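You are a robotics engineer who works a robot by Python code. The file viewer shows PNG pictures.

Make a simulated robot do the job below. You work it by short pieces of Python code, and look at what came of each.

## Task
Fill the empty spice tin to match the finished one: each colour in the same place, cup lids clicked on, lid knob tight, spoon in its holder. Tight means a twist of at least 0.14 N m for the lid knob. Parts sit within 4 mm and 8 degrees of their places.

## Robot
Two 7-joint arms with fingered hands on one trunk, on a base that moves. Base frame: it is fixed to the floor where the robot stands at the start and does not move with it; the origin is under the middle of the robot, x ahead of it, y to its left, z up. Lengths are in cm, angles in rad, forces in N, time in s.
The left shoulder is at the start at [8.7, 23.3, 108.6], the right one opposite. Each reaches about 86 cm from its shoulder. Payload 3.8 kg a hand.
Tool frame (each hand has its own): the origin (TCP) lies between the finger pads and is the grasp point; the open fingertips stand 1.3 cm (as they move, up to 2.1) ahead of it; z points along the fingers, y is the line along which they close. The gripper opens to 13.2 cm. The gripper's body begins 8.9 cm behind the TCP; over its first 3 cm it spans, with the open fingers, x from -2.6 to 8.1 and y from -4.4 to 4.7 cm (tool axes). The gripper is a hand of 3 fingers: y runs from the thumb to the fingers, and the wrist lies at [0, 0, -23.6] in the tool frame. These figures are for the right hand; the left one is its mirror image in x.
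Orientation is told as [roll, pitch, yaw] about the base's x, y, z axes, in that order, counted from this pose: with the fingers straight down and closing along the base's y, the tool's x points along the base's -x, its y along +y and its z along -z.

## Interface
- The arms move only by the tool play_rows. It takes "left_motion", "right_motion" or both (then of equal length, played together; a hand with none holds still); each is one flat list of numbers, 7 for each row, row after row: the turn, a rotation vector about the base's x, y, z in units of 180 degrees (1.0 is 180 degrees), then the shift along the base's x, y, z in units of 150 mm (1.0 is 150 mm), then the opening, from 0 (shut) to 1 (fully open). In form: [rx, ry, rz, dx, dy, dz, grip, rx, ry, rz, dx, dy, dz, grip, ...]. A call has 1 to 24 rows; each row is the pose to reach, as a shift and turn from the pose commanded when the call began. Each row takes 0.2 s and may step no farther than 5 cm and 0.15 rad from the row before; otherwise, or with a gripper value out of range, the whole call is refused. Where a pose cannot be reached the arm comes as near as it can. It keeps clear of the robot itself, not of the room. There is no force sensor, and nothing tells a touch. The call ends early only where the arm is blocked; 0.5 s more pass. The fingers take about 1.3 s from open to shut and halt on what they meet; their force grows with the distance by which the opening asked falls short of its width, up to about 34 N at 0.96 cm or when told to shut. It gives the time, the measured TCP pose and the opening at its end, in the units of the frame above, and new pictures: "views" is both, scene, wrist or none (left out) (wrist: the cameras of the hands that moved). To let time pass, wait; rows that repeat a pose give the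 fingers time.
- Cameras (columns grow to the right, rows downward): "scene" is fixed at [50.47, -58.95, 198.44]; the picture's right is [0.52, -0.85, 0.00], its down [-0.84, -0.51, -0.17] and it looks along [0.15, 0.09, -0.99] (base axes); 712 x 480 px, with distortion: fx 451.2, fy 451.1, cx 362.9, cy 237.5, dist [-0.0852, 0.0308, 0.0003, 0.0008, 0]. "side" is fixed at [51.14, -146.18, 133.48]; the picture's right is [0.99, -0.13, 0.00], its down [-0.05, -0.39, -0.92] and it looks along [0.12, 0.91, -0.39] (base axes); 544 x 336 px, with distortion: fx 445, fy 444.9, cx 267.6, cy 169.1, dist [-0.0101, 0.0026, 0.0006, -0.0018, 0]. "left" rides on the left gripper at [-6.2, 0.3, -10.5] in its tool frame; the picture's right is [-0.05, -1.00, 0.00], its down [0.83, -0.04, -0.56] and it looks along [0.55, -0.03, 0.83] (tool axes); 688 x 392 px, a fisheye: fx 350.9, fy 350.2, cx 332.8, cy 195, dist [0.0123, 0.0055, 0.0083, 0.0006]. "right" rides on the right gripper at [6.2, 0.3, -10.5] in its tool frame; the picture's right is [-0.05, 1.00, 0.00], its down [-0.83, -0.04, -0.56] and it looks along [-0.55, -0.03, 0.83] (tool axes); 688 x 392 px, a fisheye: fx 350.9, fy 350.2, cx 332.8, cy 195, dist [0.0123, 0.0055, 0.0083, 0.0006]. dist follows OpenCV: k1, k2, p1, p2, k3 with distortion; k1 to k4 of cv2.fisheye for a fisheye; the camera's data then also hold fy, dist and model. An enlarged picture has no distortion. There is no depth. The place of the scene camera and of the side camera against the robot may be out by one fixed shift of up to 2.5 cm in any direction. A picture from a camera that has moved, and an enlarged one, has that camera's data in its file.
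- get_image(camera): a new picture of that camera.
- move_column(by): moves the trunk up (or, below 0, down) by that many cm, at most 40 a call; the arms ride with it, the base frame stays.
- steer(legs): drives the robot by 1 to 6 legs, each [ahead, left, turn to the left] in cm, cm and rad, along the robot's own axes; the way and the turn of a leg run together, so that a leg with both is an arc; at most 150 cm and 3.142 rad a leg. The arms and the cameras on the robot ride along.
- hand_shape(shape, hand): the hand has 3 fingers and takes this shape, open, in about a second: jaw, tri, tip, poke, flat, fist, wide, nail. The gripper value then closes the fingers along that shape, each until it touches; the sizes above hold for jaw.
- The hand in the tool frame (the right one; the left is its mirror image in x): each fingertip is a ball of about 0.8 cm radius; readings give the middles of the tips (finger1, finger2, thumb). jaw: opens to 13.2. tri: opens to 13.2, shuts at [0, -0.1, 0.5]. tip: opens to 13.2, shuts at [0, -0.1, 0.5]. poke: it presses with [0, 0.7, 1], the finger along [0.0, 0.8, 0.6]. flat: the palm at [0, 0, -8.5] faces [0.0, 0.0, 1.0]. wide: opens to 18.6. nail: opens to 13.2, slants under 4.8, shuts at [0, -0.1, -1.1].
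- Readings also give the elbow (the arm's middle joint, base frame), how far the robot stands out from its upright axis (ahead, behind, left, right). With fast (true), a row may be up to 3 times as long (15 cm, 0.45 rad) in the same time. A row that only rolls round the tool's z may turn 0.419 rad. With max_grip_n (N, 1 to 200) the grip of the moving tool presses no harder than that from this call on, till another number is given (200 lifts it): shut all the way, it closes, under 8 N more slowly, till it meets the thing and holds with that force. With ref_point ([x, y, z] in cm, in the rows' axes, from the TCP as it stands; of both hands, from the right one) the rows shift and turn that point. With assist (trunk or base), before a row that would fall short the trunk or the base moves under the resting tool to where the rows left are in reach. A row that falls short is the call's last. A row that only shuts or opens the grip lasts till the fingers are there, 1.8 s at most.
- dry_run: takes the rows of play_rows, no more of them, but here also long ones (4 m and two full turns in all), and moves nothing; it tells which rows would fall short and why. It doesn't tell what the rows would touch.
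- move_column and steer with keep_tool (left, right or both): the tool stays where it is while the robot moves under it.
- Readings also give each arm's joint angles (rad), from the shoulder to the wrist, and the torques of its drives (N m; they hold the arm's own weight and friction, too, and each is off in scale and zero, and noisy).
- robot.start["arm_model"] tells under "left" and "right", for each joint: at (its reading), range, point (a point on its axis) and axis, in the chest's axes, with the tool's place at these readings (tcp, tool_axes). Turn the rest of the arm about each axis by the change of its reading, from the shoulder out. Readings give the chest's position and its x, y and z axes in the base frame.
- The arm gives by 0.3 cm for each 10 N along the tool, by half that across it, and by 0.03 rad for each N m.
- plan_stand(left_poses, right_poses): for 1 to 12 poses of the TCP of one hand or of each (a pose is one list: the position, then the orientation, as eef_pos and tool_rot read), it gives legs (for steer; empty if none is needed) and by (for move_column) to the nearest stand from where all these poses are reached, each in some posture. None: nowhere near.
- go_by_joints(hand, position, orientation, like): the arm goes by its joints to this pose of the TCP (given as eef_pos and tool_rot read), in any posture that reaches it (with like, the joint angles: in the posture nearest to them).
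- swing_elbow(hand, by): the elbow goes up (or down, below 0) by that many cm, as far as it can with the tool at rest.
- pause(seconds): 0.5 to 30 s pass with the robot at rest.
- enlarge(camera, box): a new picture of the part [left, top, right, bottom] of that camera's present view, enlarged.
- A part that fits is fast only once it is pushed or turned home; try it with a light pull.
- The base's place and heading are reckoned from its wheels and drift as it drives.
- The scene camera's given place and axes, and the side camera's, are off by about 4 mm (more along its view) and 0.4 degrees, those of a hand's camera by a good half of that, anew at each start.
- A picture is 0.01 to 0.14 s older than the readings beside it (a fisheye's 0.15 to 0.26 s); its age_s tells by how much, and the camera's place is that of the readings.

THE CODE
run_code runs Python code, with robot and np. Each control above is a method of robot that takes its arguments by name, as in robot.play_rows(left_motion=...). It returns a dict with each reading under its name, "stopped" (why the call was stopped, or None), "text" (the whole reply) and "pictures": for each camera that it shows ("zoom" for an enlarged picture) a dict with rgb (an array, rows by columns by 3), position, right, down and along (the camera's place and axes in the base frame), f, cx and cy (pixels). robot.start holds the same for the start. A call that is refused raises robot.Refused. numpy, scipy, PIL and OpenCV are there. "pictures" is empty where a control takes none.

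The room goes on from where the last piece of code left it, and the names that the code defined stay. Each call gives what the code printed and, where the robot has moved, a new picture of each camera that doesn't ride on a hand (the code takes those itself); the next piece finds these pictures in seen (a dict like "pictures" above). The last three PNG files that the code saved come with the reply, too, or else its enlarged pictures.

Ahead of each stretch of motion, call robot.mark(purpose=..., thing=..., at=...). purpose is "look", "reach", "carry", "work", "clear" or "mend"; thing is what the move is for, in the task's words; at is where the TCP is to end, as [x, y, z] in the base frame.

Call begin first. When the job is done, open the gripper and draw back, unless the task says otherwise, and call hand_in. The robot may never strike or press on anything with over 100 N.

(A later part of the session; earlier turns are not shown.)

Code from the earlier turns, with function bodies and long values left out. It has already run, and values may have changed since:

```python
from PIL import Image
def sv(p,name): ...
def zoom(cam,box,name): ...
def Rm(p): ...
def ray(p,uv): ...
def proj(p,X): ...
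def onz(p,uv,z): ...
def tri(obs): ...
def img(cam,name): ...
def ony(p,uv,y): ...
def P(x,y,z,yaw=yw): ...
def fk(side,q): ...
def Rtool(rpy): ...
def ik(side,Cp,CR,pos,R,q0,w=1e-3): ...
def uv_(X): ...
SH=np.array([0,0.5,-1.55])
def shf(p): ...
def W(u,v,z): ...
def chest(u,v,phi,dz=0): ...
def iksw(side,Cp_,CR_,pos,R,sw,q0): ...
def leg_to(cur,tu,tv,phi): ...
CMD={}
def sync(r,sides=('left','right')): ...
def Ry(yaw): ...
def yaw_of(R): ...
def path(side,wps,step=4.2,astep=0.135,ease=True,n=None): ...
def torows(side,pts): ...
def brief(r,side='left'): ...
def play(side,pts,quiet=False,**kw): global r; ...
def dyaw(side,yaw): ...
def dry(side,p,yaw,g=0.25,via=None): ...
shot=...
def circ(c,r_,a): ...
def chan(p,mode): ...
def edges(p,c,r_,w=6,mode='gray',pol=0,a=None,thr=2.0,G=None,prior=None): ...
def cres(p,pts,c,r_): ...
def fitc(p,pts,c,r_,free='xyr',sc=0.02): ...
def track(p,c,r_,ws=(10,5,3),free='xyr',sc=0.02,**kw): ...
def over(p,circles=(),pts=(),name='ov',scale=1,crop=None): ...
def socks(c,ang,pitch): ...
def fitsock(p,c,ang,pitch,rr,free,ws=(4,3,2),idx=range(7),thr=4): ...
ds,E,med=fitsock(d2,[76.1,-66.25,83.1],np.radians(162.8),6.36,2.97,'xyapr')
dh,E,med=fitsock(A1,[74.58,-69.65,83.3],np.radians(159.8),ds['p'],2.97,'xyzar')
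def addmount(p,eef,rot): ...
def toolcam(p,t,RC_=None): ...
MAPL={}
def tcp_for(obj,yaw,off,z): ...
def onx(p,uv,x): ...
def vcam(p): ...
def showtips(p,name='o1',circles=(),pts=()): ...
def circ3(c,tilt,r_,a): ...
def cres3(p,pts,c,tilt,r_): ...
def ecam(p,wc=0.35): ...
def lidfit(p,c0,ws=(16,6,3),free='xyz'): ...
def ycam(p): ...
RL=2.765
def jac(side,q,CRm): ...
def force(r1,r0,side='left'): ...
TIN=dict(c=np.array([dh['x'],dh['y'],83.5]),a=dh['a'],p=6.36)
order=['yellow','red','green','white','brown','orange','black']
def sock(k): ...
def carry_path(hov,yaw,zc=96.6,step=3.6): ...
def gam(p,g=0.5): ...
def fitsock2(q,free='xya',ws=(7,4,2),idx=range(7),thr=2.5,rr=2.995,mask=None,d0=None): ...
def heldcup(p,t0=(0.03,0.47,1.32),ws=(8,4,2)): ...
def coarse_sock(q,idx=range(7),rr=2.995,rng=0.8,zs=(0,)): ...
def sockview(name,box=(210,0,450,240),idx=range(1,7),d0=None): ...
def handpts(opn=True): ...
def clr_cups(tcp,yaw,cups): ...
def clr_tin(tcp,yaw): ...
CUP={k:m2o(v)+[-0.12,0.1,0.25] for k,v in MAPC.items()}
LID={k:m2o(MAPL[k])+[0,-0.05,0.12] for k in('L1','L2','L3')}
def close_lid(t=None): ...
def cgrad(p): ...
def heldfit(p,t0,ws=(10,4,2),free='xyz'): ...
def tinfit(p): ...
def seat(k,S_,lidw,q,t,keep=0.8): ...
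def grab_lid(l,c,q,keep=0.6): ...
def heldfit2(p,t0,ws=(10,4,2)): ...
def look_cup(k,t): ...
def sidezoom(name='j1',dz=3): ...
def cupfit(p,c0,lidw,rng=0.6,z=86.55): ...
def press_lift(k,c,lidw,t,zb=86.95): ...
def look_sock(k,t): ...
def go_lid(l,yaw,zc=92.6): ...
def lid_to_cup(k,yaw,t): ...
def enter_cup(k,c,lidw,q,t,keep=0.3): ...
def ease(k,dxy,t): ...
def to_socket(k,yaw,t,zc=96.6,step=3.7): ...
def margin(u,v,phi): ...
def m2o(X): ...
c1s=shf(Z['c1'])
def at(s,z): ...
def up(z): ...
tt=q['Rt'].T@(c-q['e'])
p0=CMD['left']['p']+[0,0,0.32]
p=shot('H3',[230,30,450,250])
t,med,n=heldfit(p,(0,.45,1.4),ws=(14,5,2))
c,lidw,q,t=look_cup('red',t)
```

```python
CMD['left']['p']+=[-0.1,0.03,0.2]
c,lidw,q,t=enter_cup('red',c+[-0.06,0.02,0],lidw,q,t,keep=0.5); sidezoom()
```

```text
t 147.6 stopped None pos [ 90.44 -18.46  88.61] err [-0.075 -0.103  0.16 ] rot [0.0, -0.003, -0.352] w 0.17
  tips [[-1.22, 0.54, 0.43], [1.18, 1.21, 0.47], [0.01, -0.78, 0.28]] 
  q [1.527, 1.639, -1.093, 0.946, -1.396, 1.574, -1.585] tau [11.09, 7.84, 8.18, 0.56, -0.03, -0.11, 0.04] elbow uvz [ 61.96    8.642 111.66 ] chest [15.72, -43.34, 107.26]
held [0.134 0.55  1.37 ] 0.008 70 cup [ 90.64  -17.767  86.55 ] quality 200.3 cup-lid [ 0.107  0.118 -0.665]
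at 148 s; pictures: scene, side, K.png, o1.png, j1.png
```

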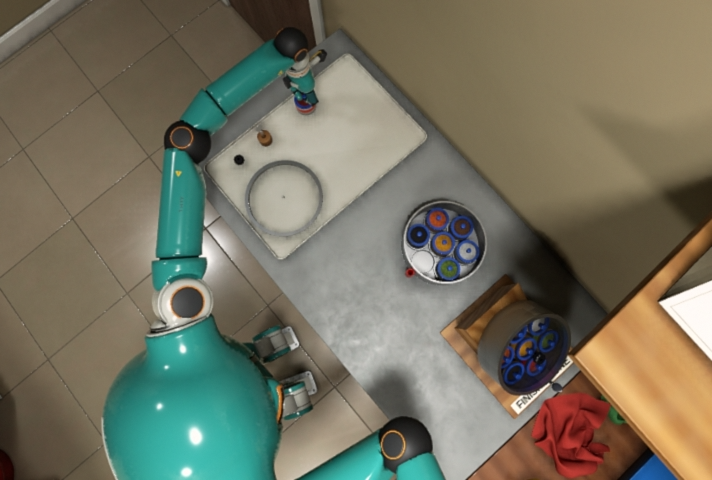

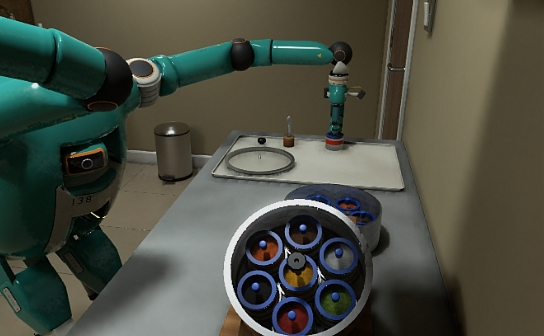

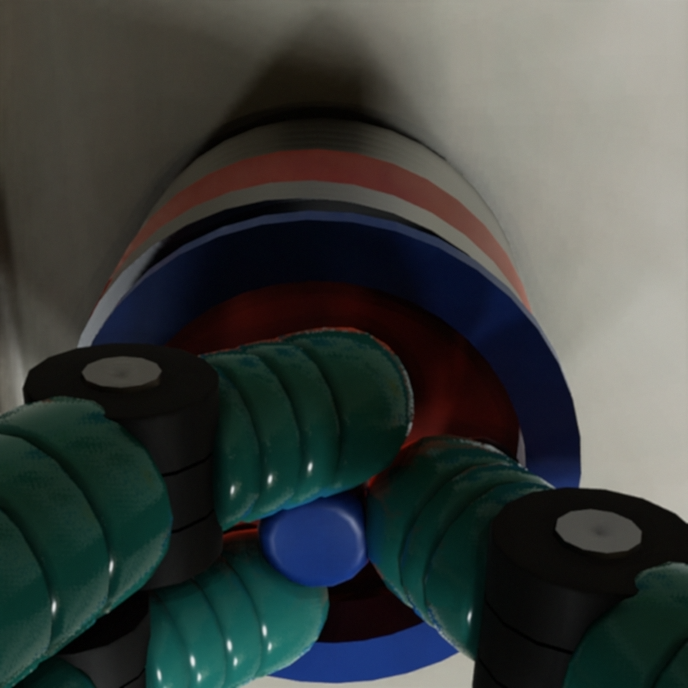

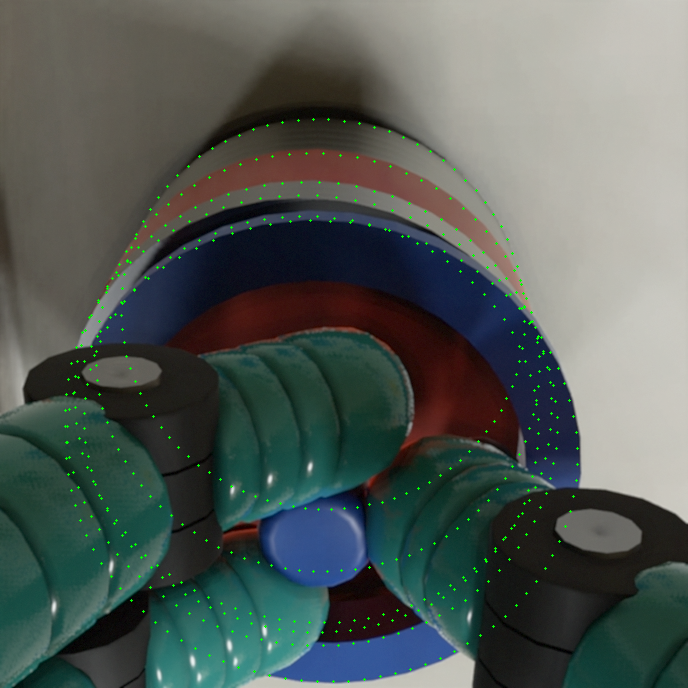

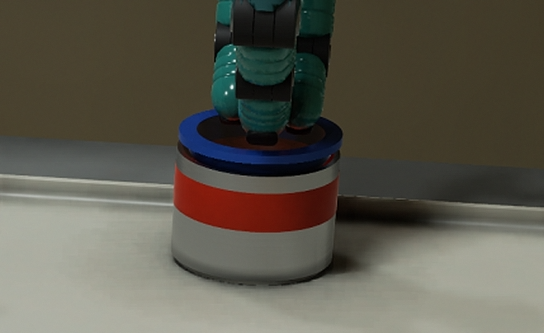

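```python
p0=CMD['left']['p'].copy(); dxy=np.array([0.04,0.17,0])
robot.mark(purpose='carry',thing='cup lid',at=(p0+dxy).tolist())
play('left',[np.r_[p0+dxy+[0,0,.08],0,0,0,0],np.r_[p0+dxy+[0,0,-.17],0,0,0,0]])
c,lidw,q,t=look_cup('red',t); sidezoom()
```

```text
t 148.3 stopped None pos [ 90.51 -18.24  88.29] err [-0.045 -0.053  0.01 ] rot [0.0, -0.003, -0.352] w 0.18
  tips [[-1.22, 0.54, 0.43], [1.18, 1.21, 0.47], [0.01, -0.78, 0.28]] 
  q [1.517, 1.641, -1.094, 0.946, -1.391, 1.566, -1.588] tau [9.75, 8.67, 8.43, 0.55, -0.08, -0.11, 0.09] elbow uvz [ 61.641   8.684 111.35 ] chest [15.72, -43.34, 107.26]
held [0.138 0.547 1.37 ] 0.009 70 cup [ 90.6   -17.739  86.55 ] quality 205.44 cup-lid [ 0.041 -0.061 -0.337]
at 148 s; pictures: scene, side, K.png, o1.png, j1.png
```

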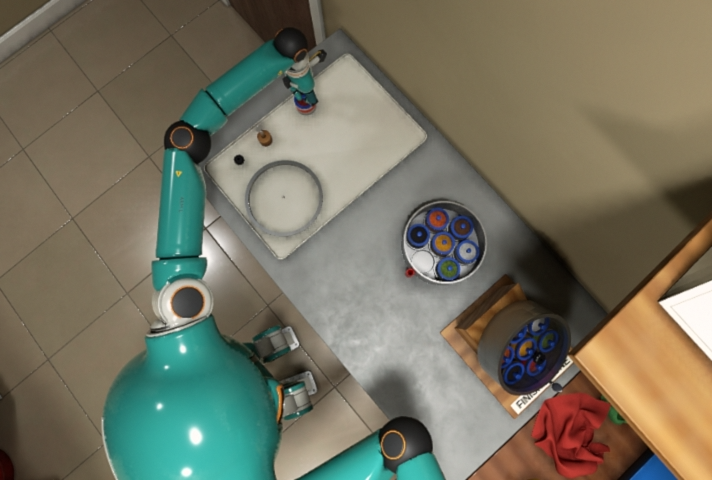

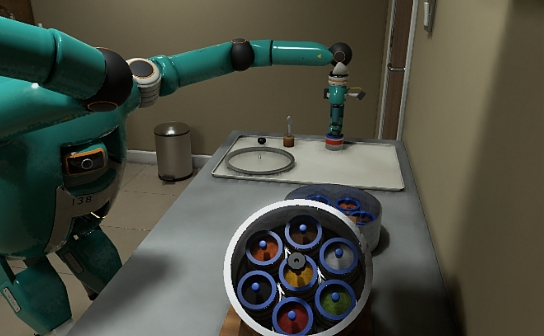

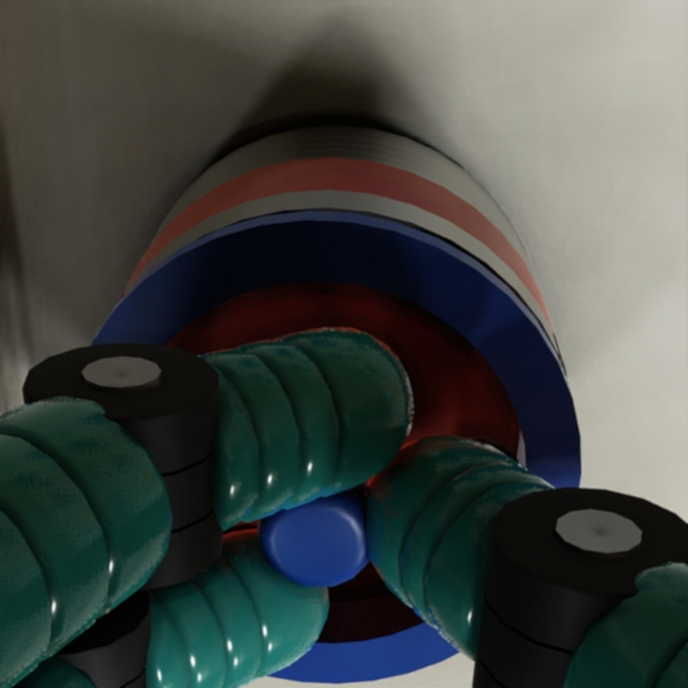

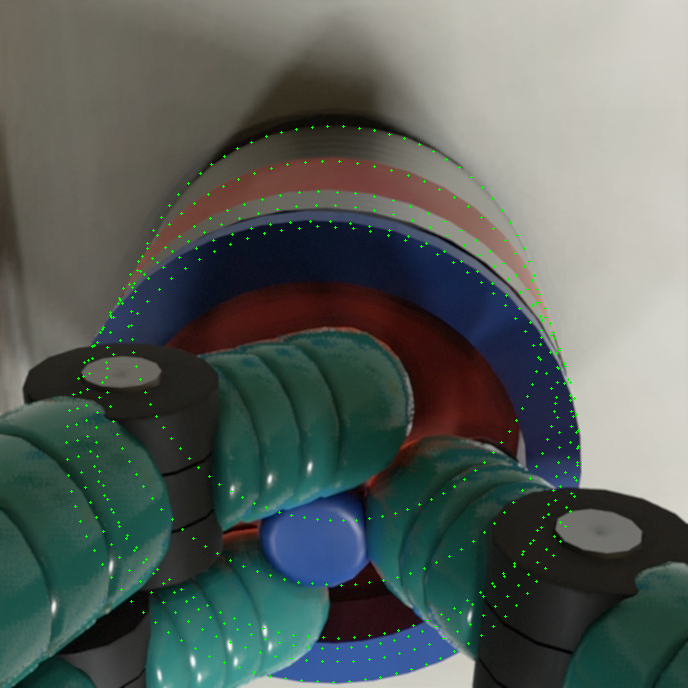

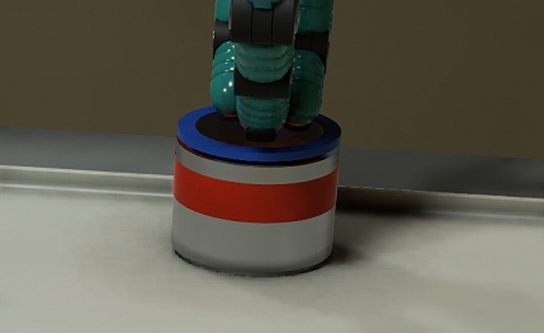

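```python
t=press_lift('red',c,lidw,t,zb=86.85)
```

```text
t 150.4 stopped None pos [ 90.59 -18.09  89.13] err [ 0.014  0.127 -0.17 ] rot [0.0, -0.003, -0.352] w 0.02
  tips [[-1.17, 0.39, 0.47], [1.18, 1.21, 0.47], [0.1, -0.78, 0.38]] 
  q [1.534, 1.639, -1.082, 0.932, -1.407, 1.592, -1.595] tau [10.56, 8.25, 8.09, 0.49, -0.21, -0.07, 0.1] elbow uvz [ 61.786   8.627 111.51 ] chest [15.73, -43.34, 107.26]
held [0.1   0.521 1.37 ] 0.007 71
at 150 s; pictures: scene, side, P.png, j1.png
```

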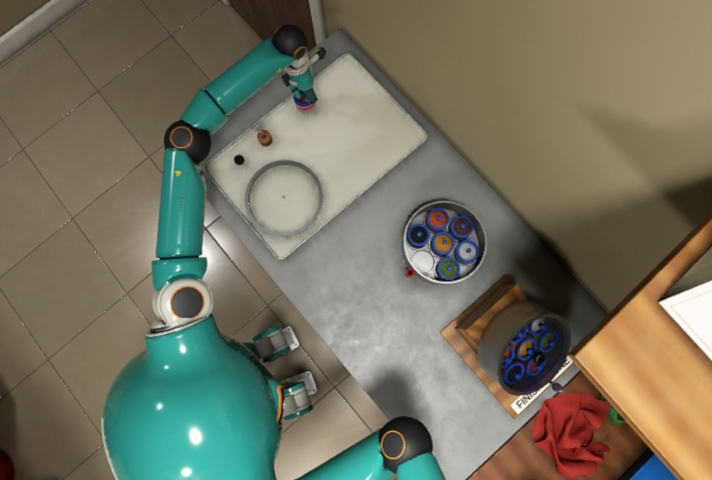

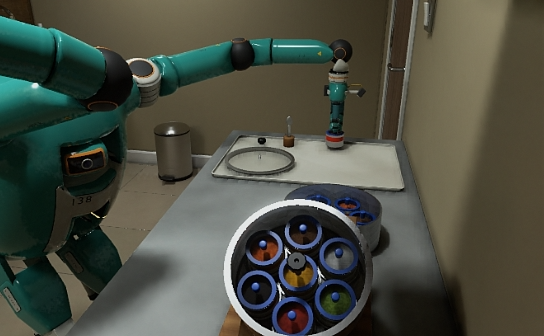

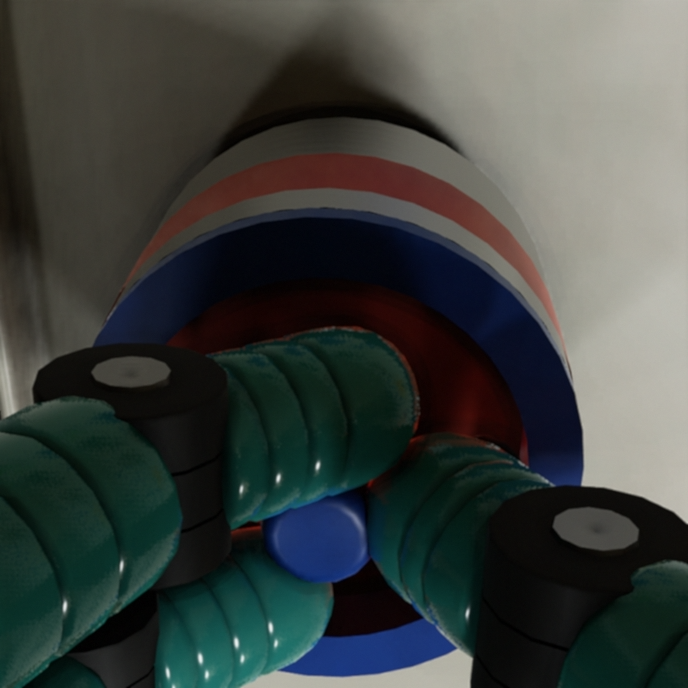

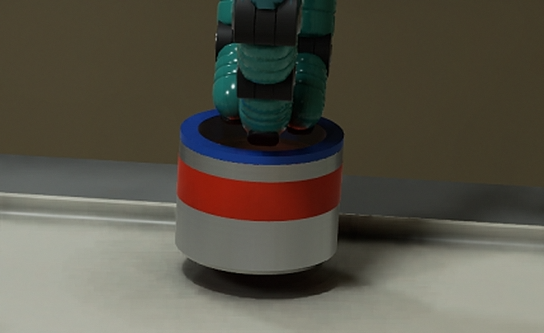

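```python
res=to_socket('red',-0.4,t,zc=96.7)
```

```text
22 rows
every row is in reach
t 155.3 stopped None pos [ 68.65 -66.75  90.02] err [-0.168 -0.151  0.02 ] rot [-0.001, -0.009, -0.396] w 0.02
  tips [[-1.17, 0.39, 0.47], [1.18, 1.21, 0.47], [0.02, -0.74, 0.34]] 
  q [1.96, 0.838, -1.18, 1.286, -1.559, 1.688, -0.45] tau [18.56, 2.85, 9.16, 1.51, -0.2, -0.14, 0.04] elbow uvz [ 72.46  -15.207 110.22 ] chest [15.73, -43.35, 107.22]
tin by rim [ 74.838 -68.19   89.506] 78
held [0.095 0.551 1.37 ] 68 sock-lid [-0.043  0.038 -4.832]
at 155 s; pictures: scene, side, S1.png, o2.png, o1.png
```

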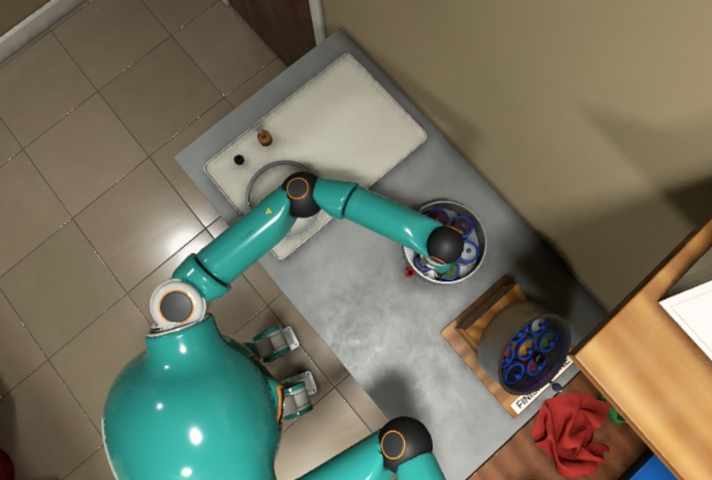

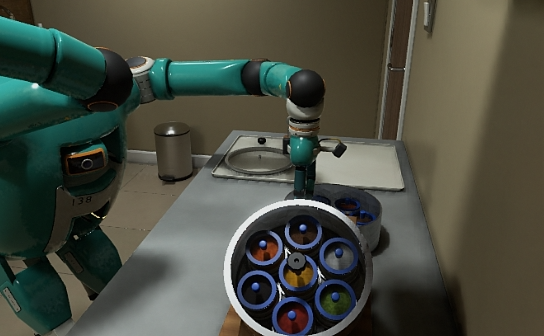

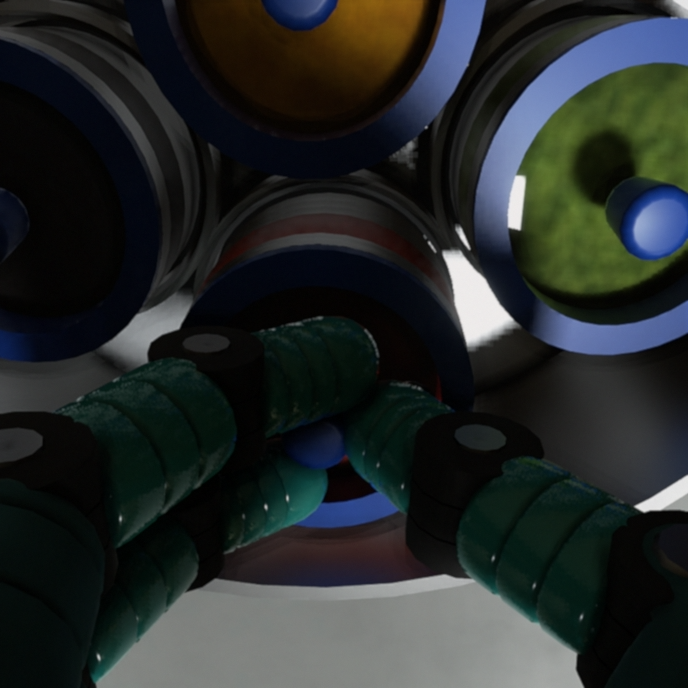

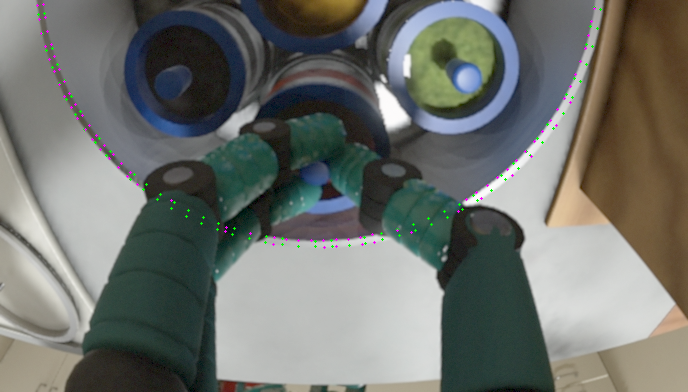

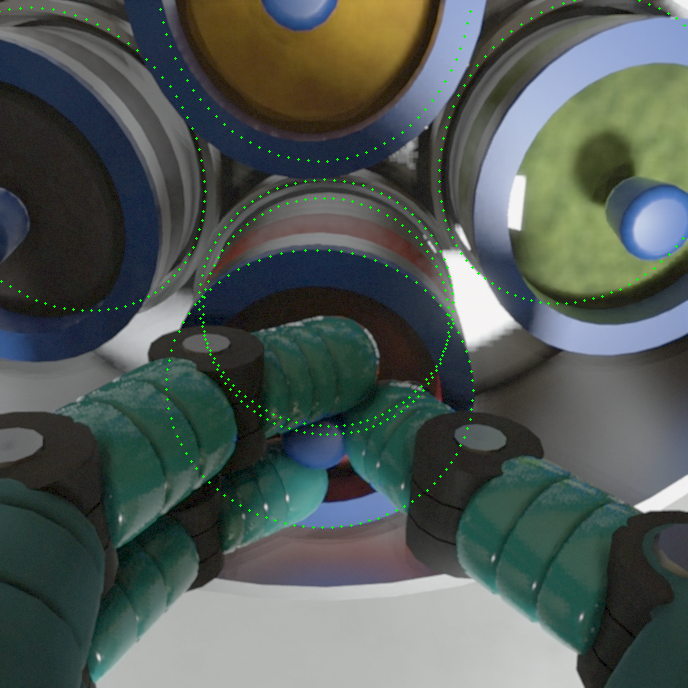

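```python
S_,lidw,q1,t=res
ok=seat('red',S_+[-0.03,0,0],lidw,q1,t,keep=0.9)
```

```text
t 156.6 stopped None pos [ 68.65 -66.71  88.32] err [-0.086 -0.137  0.47 ] rot [-0.003, -0.005, -0.397] w 0.02
  tips [[-1.17, 0.39, 0.47], [1.18, 1.1, 0.5], [0.02, -0.74, 0.34]] 
  q [1.934, 0.836, -1.185, 1.297, -1.571, 1.663, -0.447] tau [14.94, 3.68, 6.76, 1.7, 0.0, 0.31, 0.05] elbow uvz [ 72.628 -14.888 108.82 ] chest [15.71, -43.34, 107.24]
F [ 0.663 -2.066  5.731]
t 158.1 stopped None pos [ 68.6  -66.4   88.52] err [-0.136  0.173  0.25 ] rot [0.003, -0.002, -0.397] w 1.8
  tips [[-1.19, 1.63, 0.65], [1.19, 1.92, 0.6], [-0.04, -1.78, 0.44]] 
  q [1.934, 0.838, -1.187, 1.299, -1.569, 1.67, -0.447] tau [17.05, 2.23, 8.62, 0.68, -0.03, -0.45, -0.02] elbow uvz [ 72.514 -14.926 109.15 ] chest [15.75, -43.32, 107.23]
tin [ 75.122 -68.098  89.455] lid [0.003 0.35  1.254] lid-sock [-0.286 -0.078  3.503]
at 158 s; pictures: scene, side, S0.png, S1.png, o1.png
```

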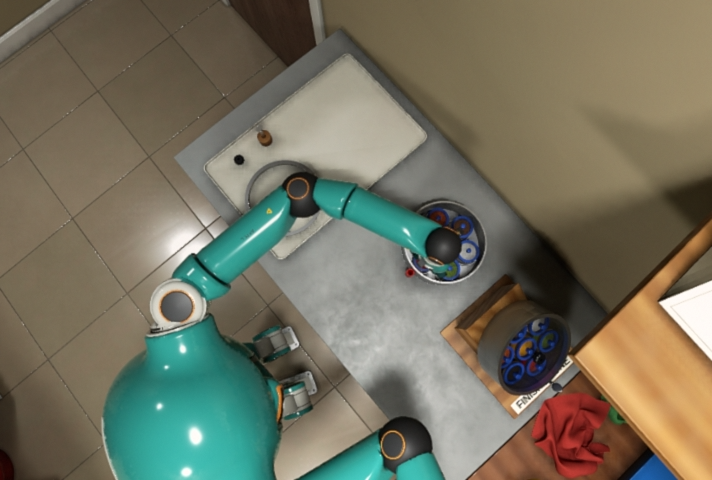

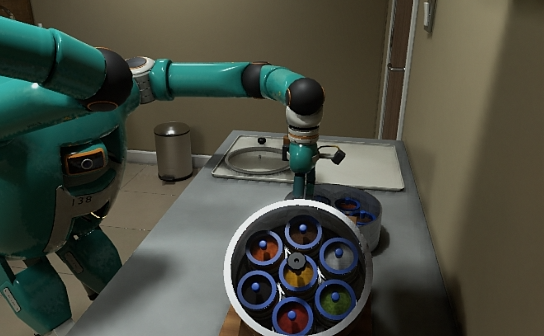

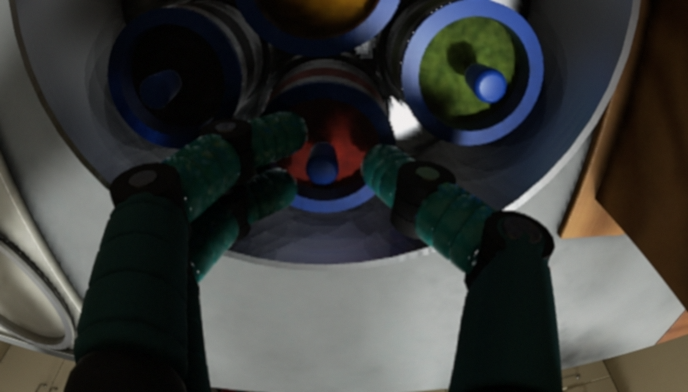

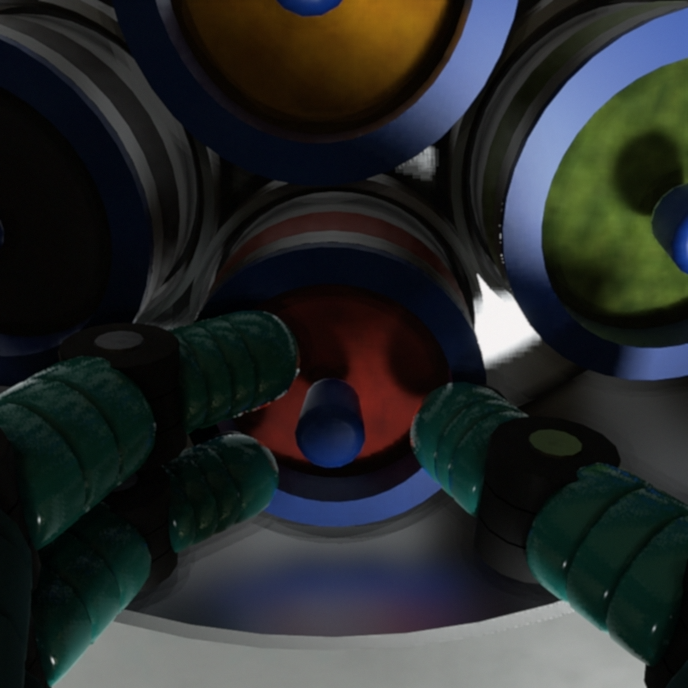

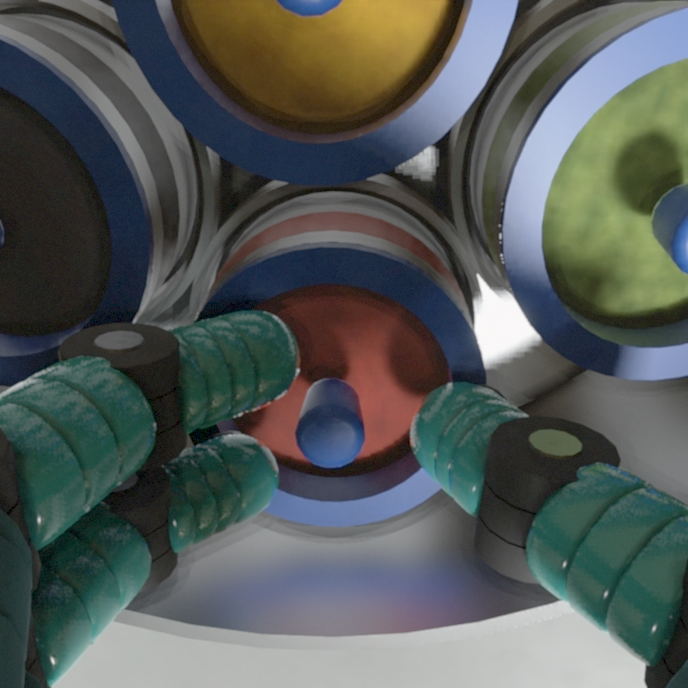

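```python
dh['x'],dh['y']=74.95,-68.13; TIN['c'][:2]=[74.9,-68.15]
KNOB=m2o(onz(c1s,(268,171),84.35))+[.15,.05,0]; STUD=m2o(onz(c1s,(423,296),84.75))+[.15,.05,0]; print(KNOB,STUD)
p0=CMD['left']['p'].copy()
robot.mark(purpose='reach',thing='lid knob',at=[KNOB[0],KNOB[1],84.4])
pts=path('left',[(p0+[0,0,2.4],None,.12),(p0+[1.5,2.5,6.2],dyaw('left',0.1),.16),(np.array([73.5,-58.5,96.5]),dyaw('left',0.85),.28)],step=3.2); print(len(pts)); play('left',pts)
p=shot('T0'); p=shot('T1',[200,60,520,380]); q=ecam(p)
for k in order:
    c_,_,inl,med=track(q,sock(k)+[0,0,3.3],RL,ws=(8,4,2),mode='blue',pol=-1,free='xyz'); print(k,c_,c_[:2]-sock(k)[:2],len(inl),round(med,3))
```

```text
[ 68.15  -10.717  84.35 ] [ 65.647 -26.562  84.75 ]
12
t 160.9 stopped None pos [ 73.32 -58.44  96.58] err [-0.18  0.06  0.08] rot [0.0, -0.002, 0.856] w 3.64
  tips [[-1.25, 2.7, 0.62], [1.14, 2.68, 0.54], [0.06, -2.76, 0.39]] 
  q [2.025, 1.072, -1.168, 1.347, -1.456, 1.785, 0.67] tau [17.13, 2.85, 9.39, 0.75, -0.17, -0.02, -0.05] elbow uvz [ 71.34  -8.51 113.18] chest [15.66, -43.32, 107.18]
yellow [ 75.169 -67.571  87.504] [0.269 0.579] 55 0.015
red [ 69.278 -65.556  87.737] [0.399 0.544] 111 0.014
green [ 70.548 -71.398  87.968] [0.433 0.941] 93 0.014
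white [ 76.122 -74.076  87.464] [-0.013  0.312] 16 0.02
brown [ 80.939 -69.376  87.748] [0.018 0.823] 74 0.014
orange [ 79.651 -63.426  87.683] [-0.034  0.534] 105 0.012
black [ 73.81  -61.414  87.642] [0.145 0.497] 78 0.013
at 161 s; pictures: scene, side, T0.png, T1.png
```

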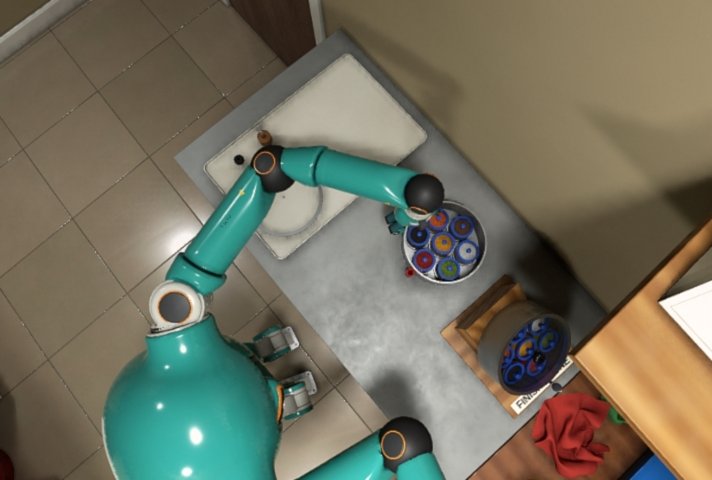

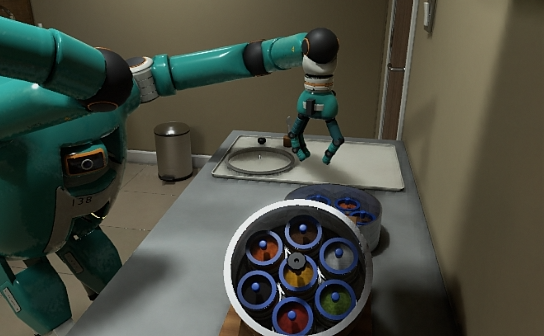

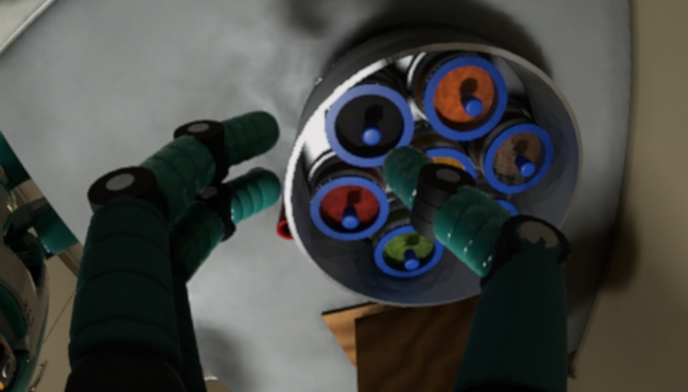

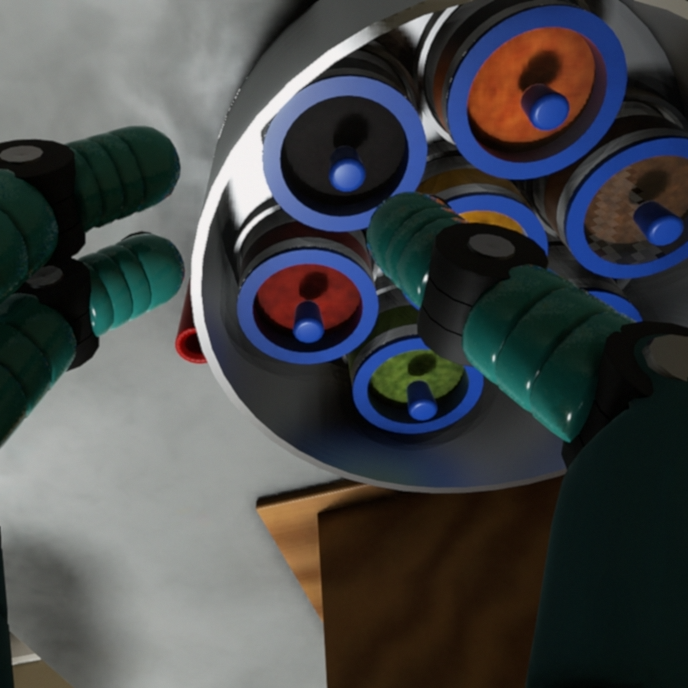

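```python
p=robot.get_image(camera='scene')['pictures']['scene']; sv(p,'sc.png')
p=robot.get_image(camera='side')['pictures']['side']; sv(p,'sd.png')
print(dh,ds,SH)
```

```text
{'x': 74.95, 'y': -68.13, 'z': np.float64(83.54635885478952), 'a': np.float64(2.796474850298043), 'p': np.float64(6.377782239538345), 'r': np.float64(3.0066383218954273)} {'x': np.float64(76.05369233801495), 'y': np.float64(-66.29547565272247), 'z': 83.1, 'a': np.float64(2.8326824534296517), 'p': np.float64(6.377782239538345), 'r': np.float64(3.0039667538671617)} [ 0.    0.5  -1.55]
at 161 s; pictures: sc.png, sd.png
```

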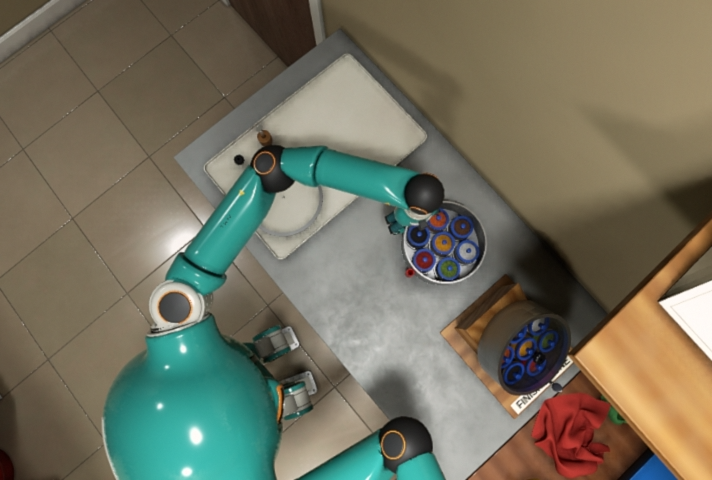

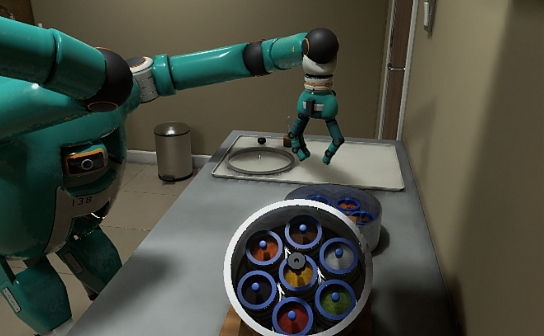

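```python
zoom('side',[222,112,312,182],'k0'); zoom('scene',[222,118,292,188],'k1'); zoom('side',[220,195,380,336],'k2')
for yaw in (2.6,2.9,3.1):
    print(yaw, dry('left',np.r_[KNOB[:2],84.4],yaw,g=0.28,via=np.r_[KNOB[:2],95]))
```

```text
k0 (333, 544, 3) {'position': array([  51.16, -146.18,  133.48]), 'right': array([ 0.991, -0.134,  0.   ]), 'down': array([-0.052, -0.388, -0.92 ]), 'along': array([ 0.123,  0.912, -0.392]), 'f': 2113.4, 'cx': 274.5, 'cy': 271.6, 'age_s': 0.082}
k1 (481, 712, 3) {'position': array([ 50.49, -58.95, 198.44]), 'right': array([ 0.521, -0.854,  0.   ]), 'down': array([-0.841, -0.513, -0.171]), 'along': array([ 0.146,  0.089, -0.985]), 'f': 3029.8, 'cx': 1074.9, 'cy': 814.4, 'age_s': 0.108}
k2 (333, 544, 3) {'position': array([  51.16, -146.18,  133.48]), 'right': array([ 0.991, -0.134,  0.   ]), 'down': array([-0.052, -0.388, -0.92 ]), 'along': array([ 0.123,  0.912, -0.392]), 'f': 1047.4, 'cx': 195.1, 'cy': -61.1, 'age_s': 0.082}
2.6 every row is in reach
2.9 every row is in reach
3.1 every row is in reach
at 161 s; pictures: scene, side, k0.png, k1.png, k2.png
```

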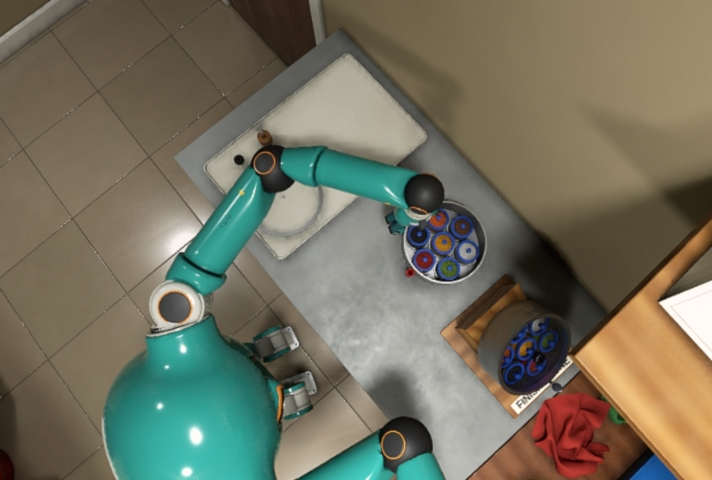

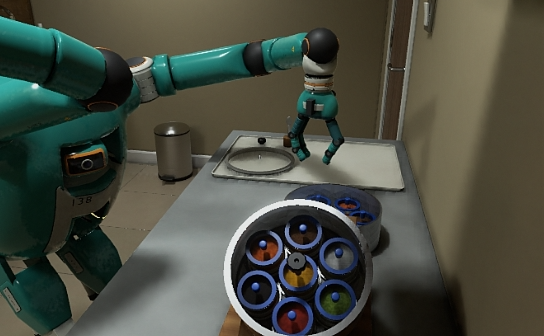

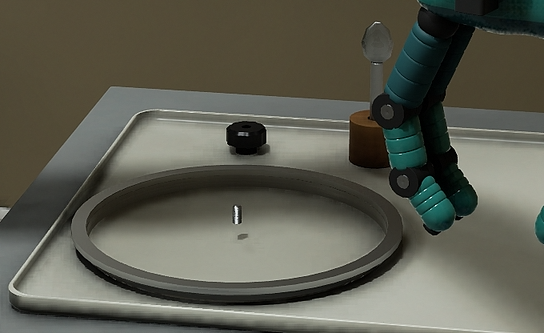

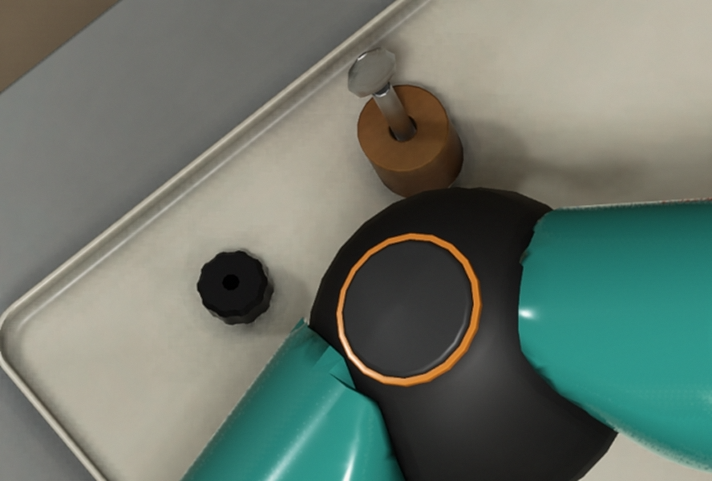

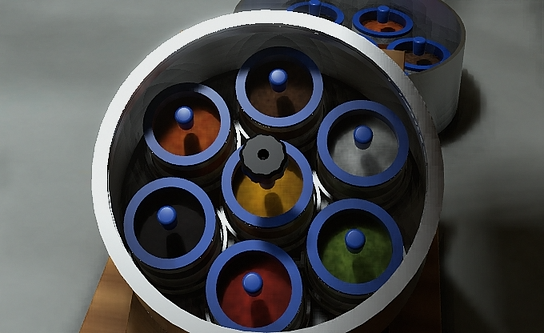

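```python
YK=3.1
pk=tcp_for(KNOB,YK,(0,0.135),84.3)
robot.mark(purpose='reach',thing='lid knob',at=[float(x) for x in pk])
dv=dyaw('left',YK)
pts=path('left',[([69.0,-24.0,95.0],dv*0.80,0.30),(np.r_[pk[:2]+[0,-0.6],91.0],dv,0.30),(np.r_[pk[:2],88.6],dv,0.30)],step=4.0,astep=0.135)
print(len(pts)); 
for k in pts: print(np.round(k,2))
print(robot.dry_run(left_motion=torows('left',pts))['text'].split('\n')[0])
```

```text
19
[ 73.27 -57.53  96.5    0.     0.     0.08   0.28]
[ 72.88 -55.77  96.48   0.     0.     0.21   0.28]
[ 72.51 -53.84  96.45   0.     0.     0.34   0.29]
[ 72.15 -51.74  96.41   0.     0.     0.47   0.29]
[ 71.8  -49.49  96.35   0.     0.     0.61   0.29]
[ 71.46 -47.1   96.28   0.     0.     0.74   0.29]
[ 71.12 -44.58  96.19   0.     0.     0.87   0.29]
[ 70.8  -41.94  96.08   0.     0.     1.     0.3 ]
[ 70.48 -39.2   95.95   0.     0.     1.13   0.3 ]
[ 70.18 -36.35  95.8    0.     0.     1.26   0.3 ]
[ 69.88 -33.43  95.64   0.     0.     1.39   0.3 ]
[ 69.58 -30.42  95.45   0.     0.     1.53   0.3 ]
[ 69.3  -27.36  95.25   0.     0.     1.66   0.3 ]
[ 69.02 -24.24  95.02   0.     0.     1.79   0.3 ]
[ 68.76 -21.01  94.64   0.     0.     1.92   0.3 ]
[ 68.51 -17.59  93.96   0.     0.     2.05   0.3 ]
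[ 68.28 -13.94  92.84   0.     0.     2.18   0.3 ]
[ 68.16 -10.97  90.51   0.     0.     2.25   0.3 ]
[ 68.16 -10.58  88.6    0.     0.     2.25   0.3 ]
every row is in reach
at 161 s; pictures: scene, side
```

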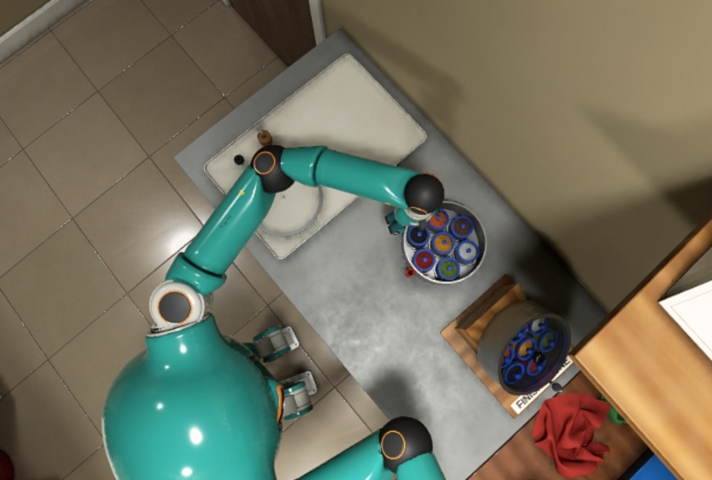

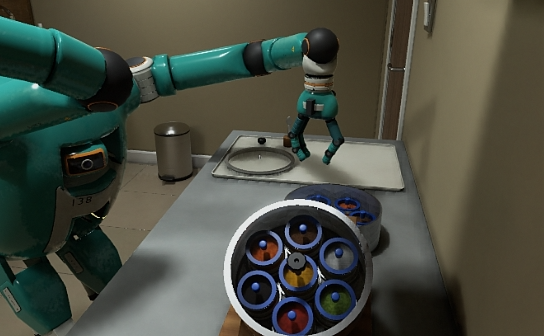

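```python
k=pts[-1].copy(); k[2]=88.2; pts2=pts+[k]
play('left',pts2)
p=shot('K1'); q=ecam(p); print(q['e'],p['age_s'])
over(q,[(KNOB,1.33),(STUD,0.28),(np.r_[STUD[:2],84.0],10.1)],name='o1',scale=2)
```

```text
t 165.4 stopped None pos [ 68.18 -10.42  88.14] err [ 0.024  0.162 -0.06 ] rot [0.005, -0.005, 3.098] w 3.81
  tips [[-1.13, 2.78, 0.56], [1.14, 2.68, 0.54], [0.0, -2.8, 0.36]] 
  q [1.689, 2.429, -1.571, 1.983, -1.23, 1.262, 2.047] tau [-0.22, 2.1, 8.44, -0.02, -0.2, -0.09, 0.07] elbow uvz [ 39.203  14.619 120.06 ] chest [15.75, -43.4, 107.22]
[ 68.198 -10.492  88.139] 0.158
at 165 s; pictures: scene, side, K1.png, o1.png
```

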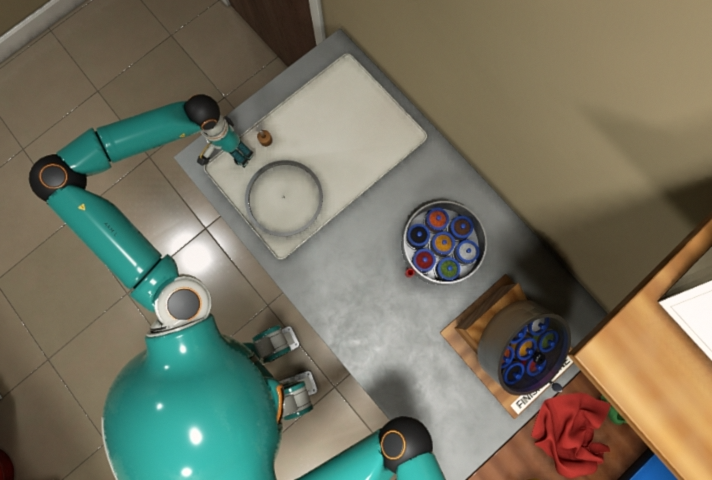

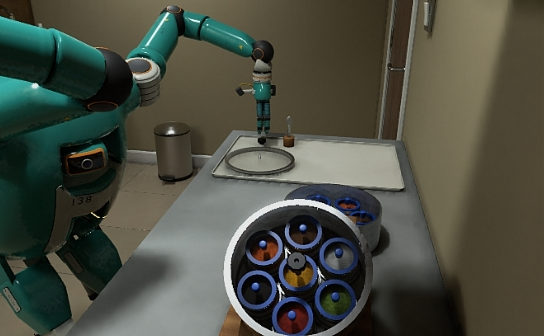

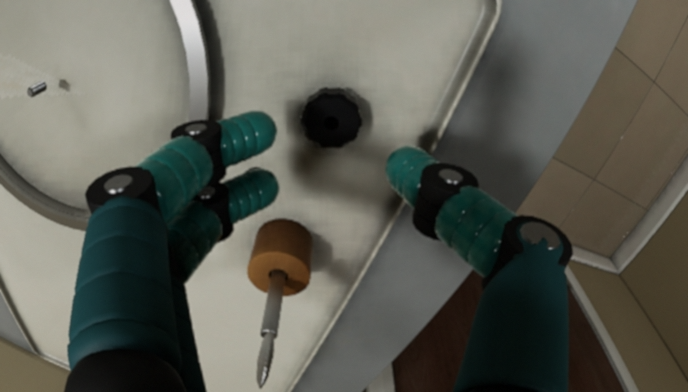

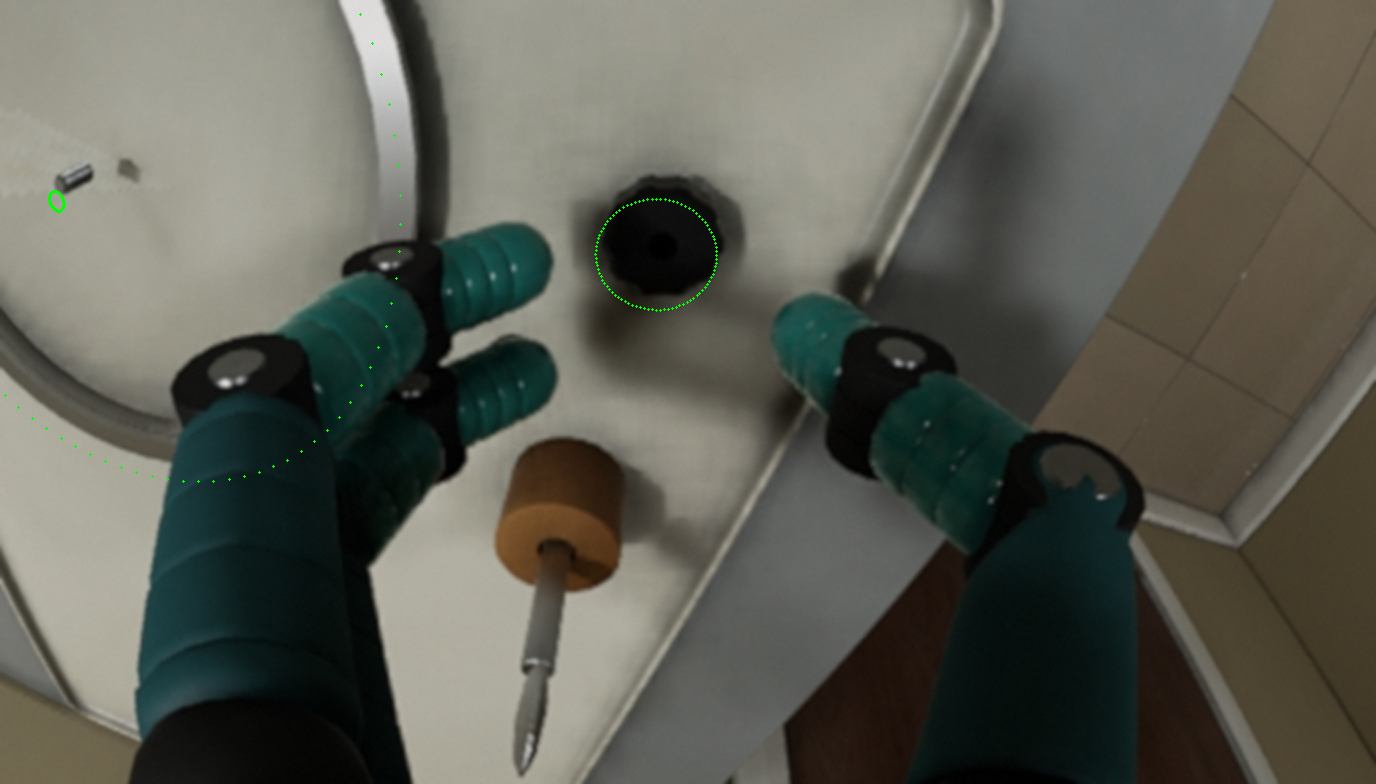

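```python
pa=shot('K1a',[285,80,385,160]); pb=shot('K1b',[5,60,85,120]); pc=shot('K1c',[215,205,345,392])
print(pa['age_s'],pa['rgb'].shape,pa['f'])
Image.fromarray(gam(pa['rgb'])).save('K1a.png') if False else None
I=np.clip((np.asarray(pa['rgb'])/255.)**0.45*255,0,255).astype(np.uint8); Image.fromarray(I).save('K1a.png')
```

```text
0.158 (688, 688, 3) 2315.7
at 165 s; pictures: K1b.png, K1c.png, K1a.png
```

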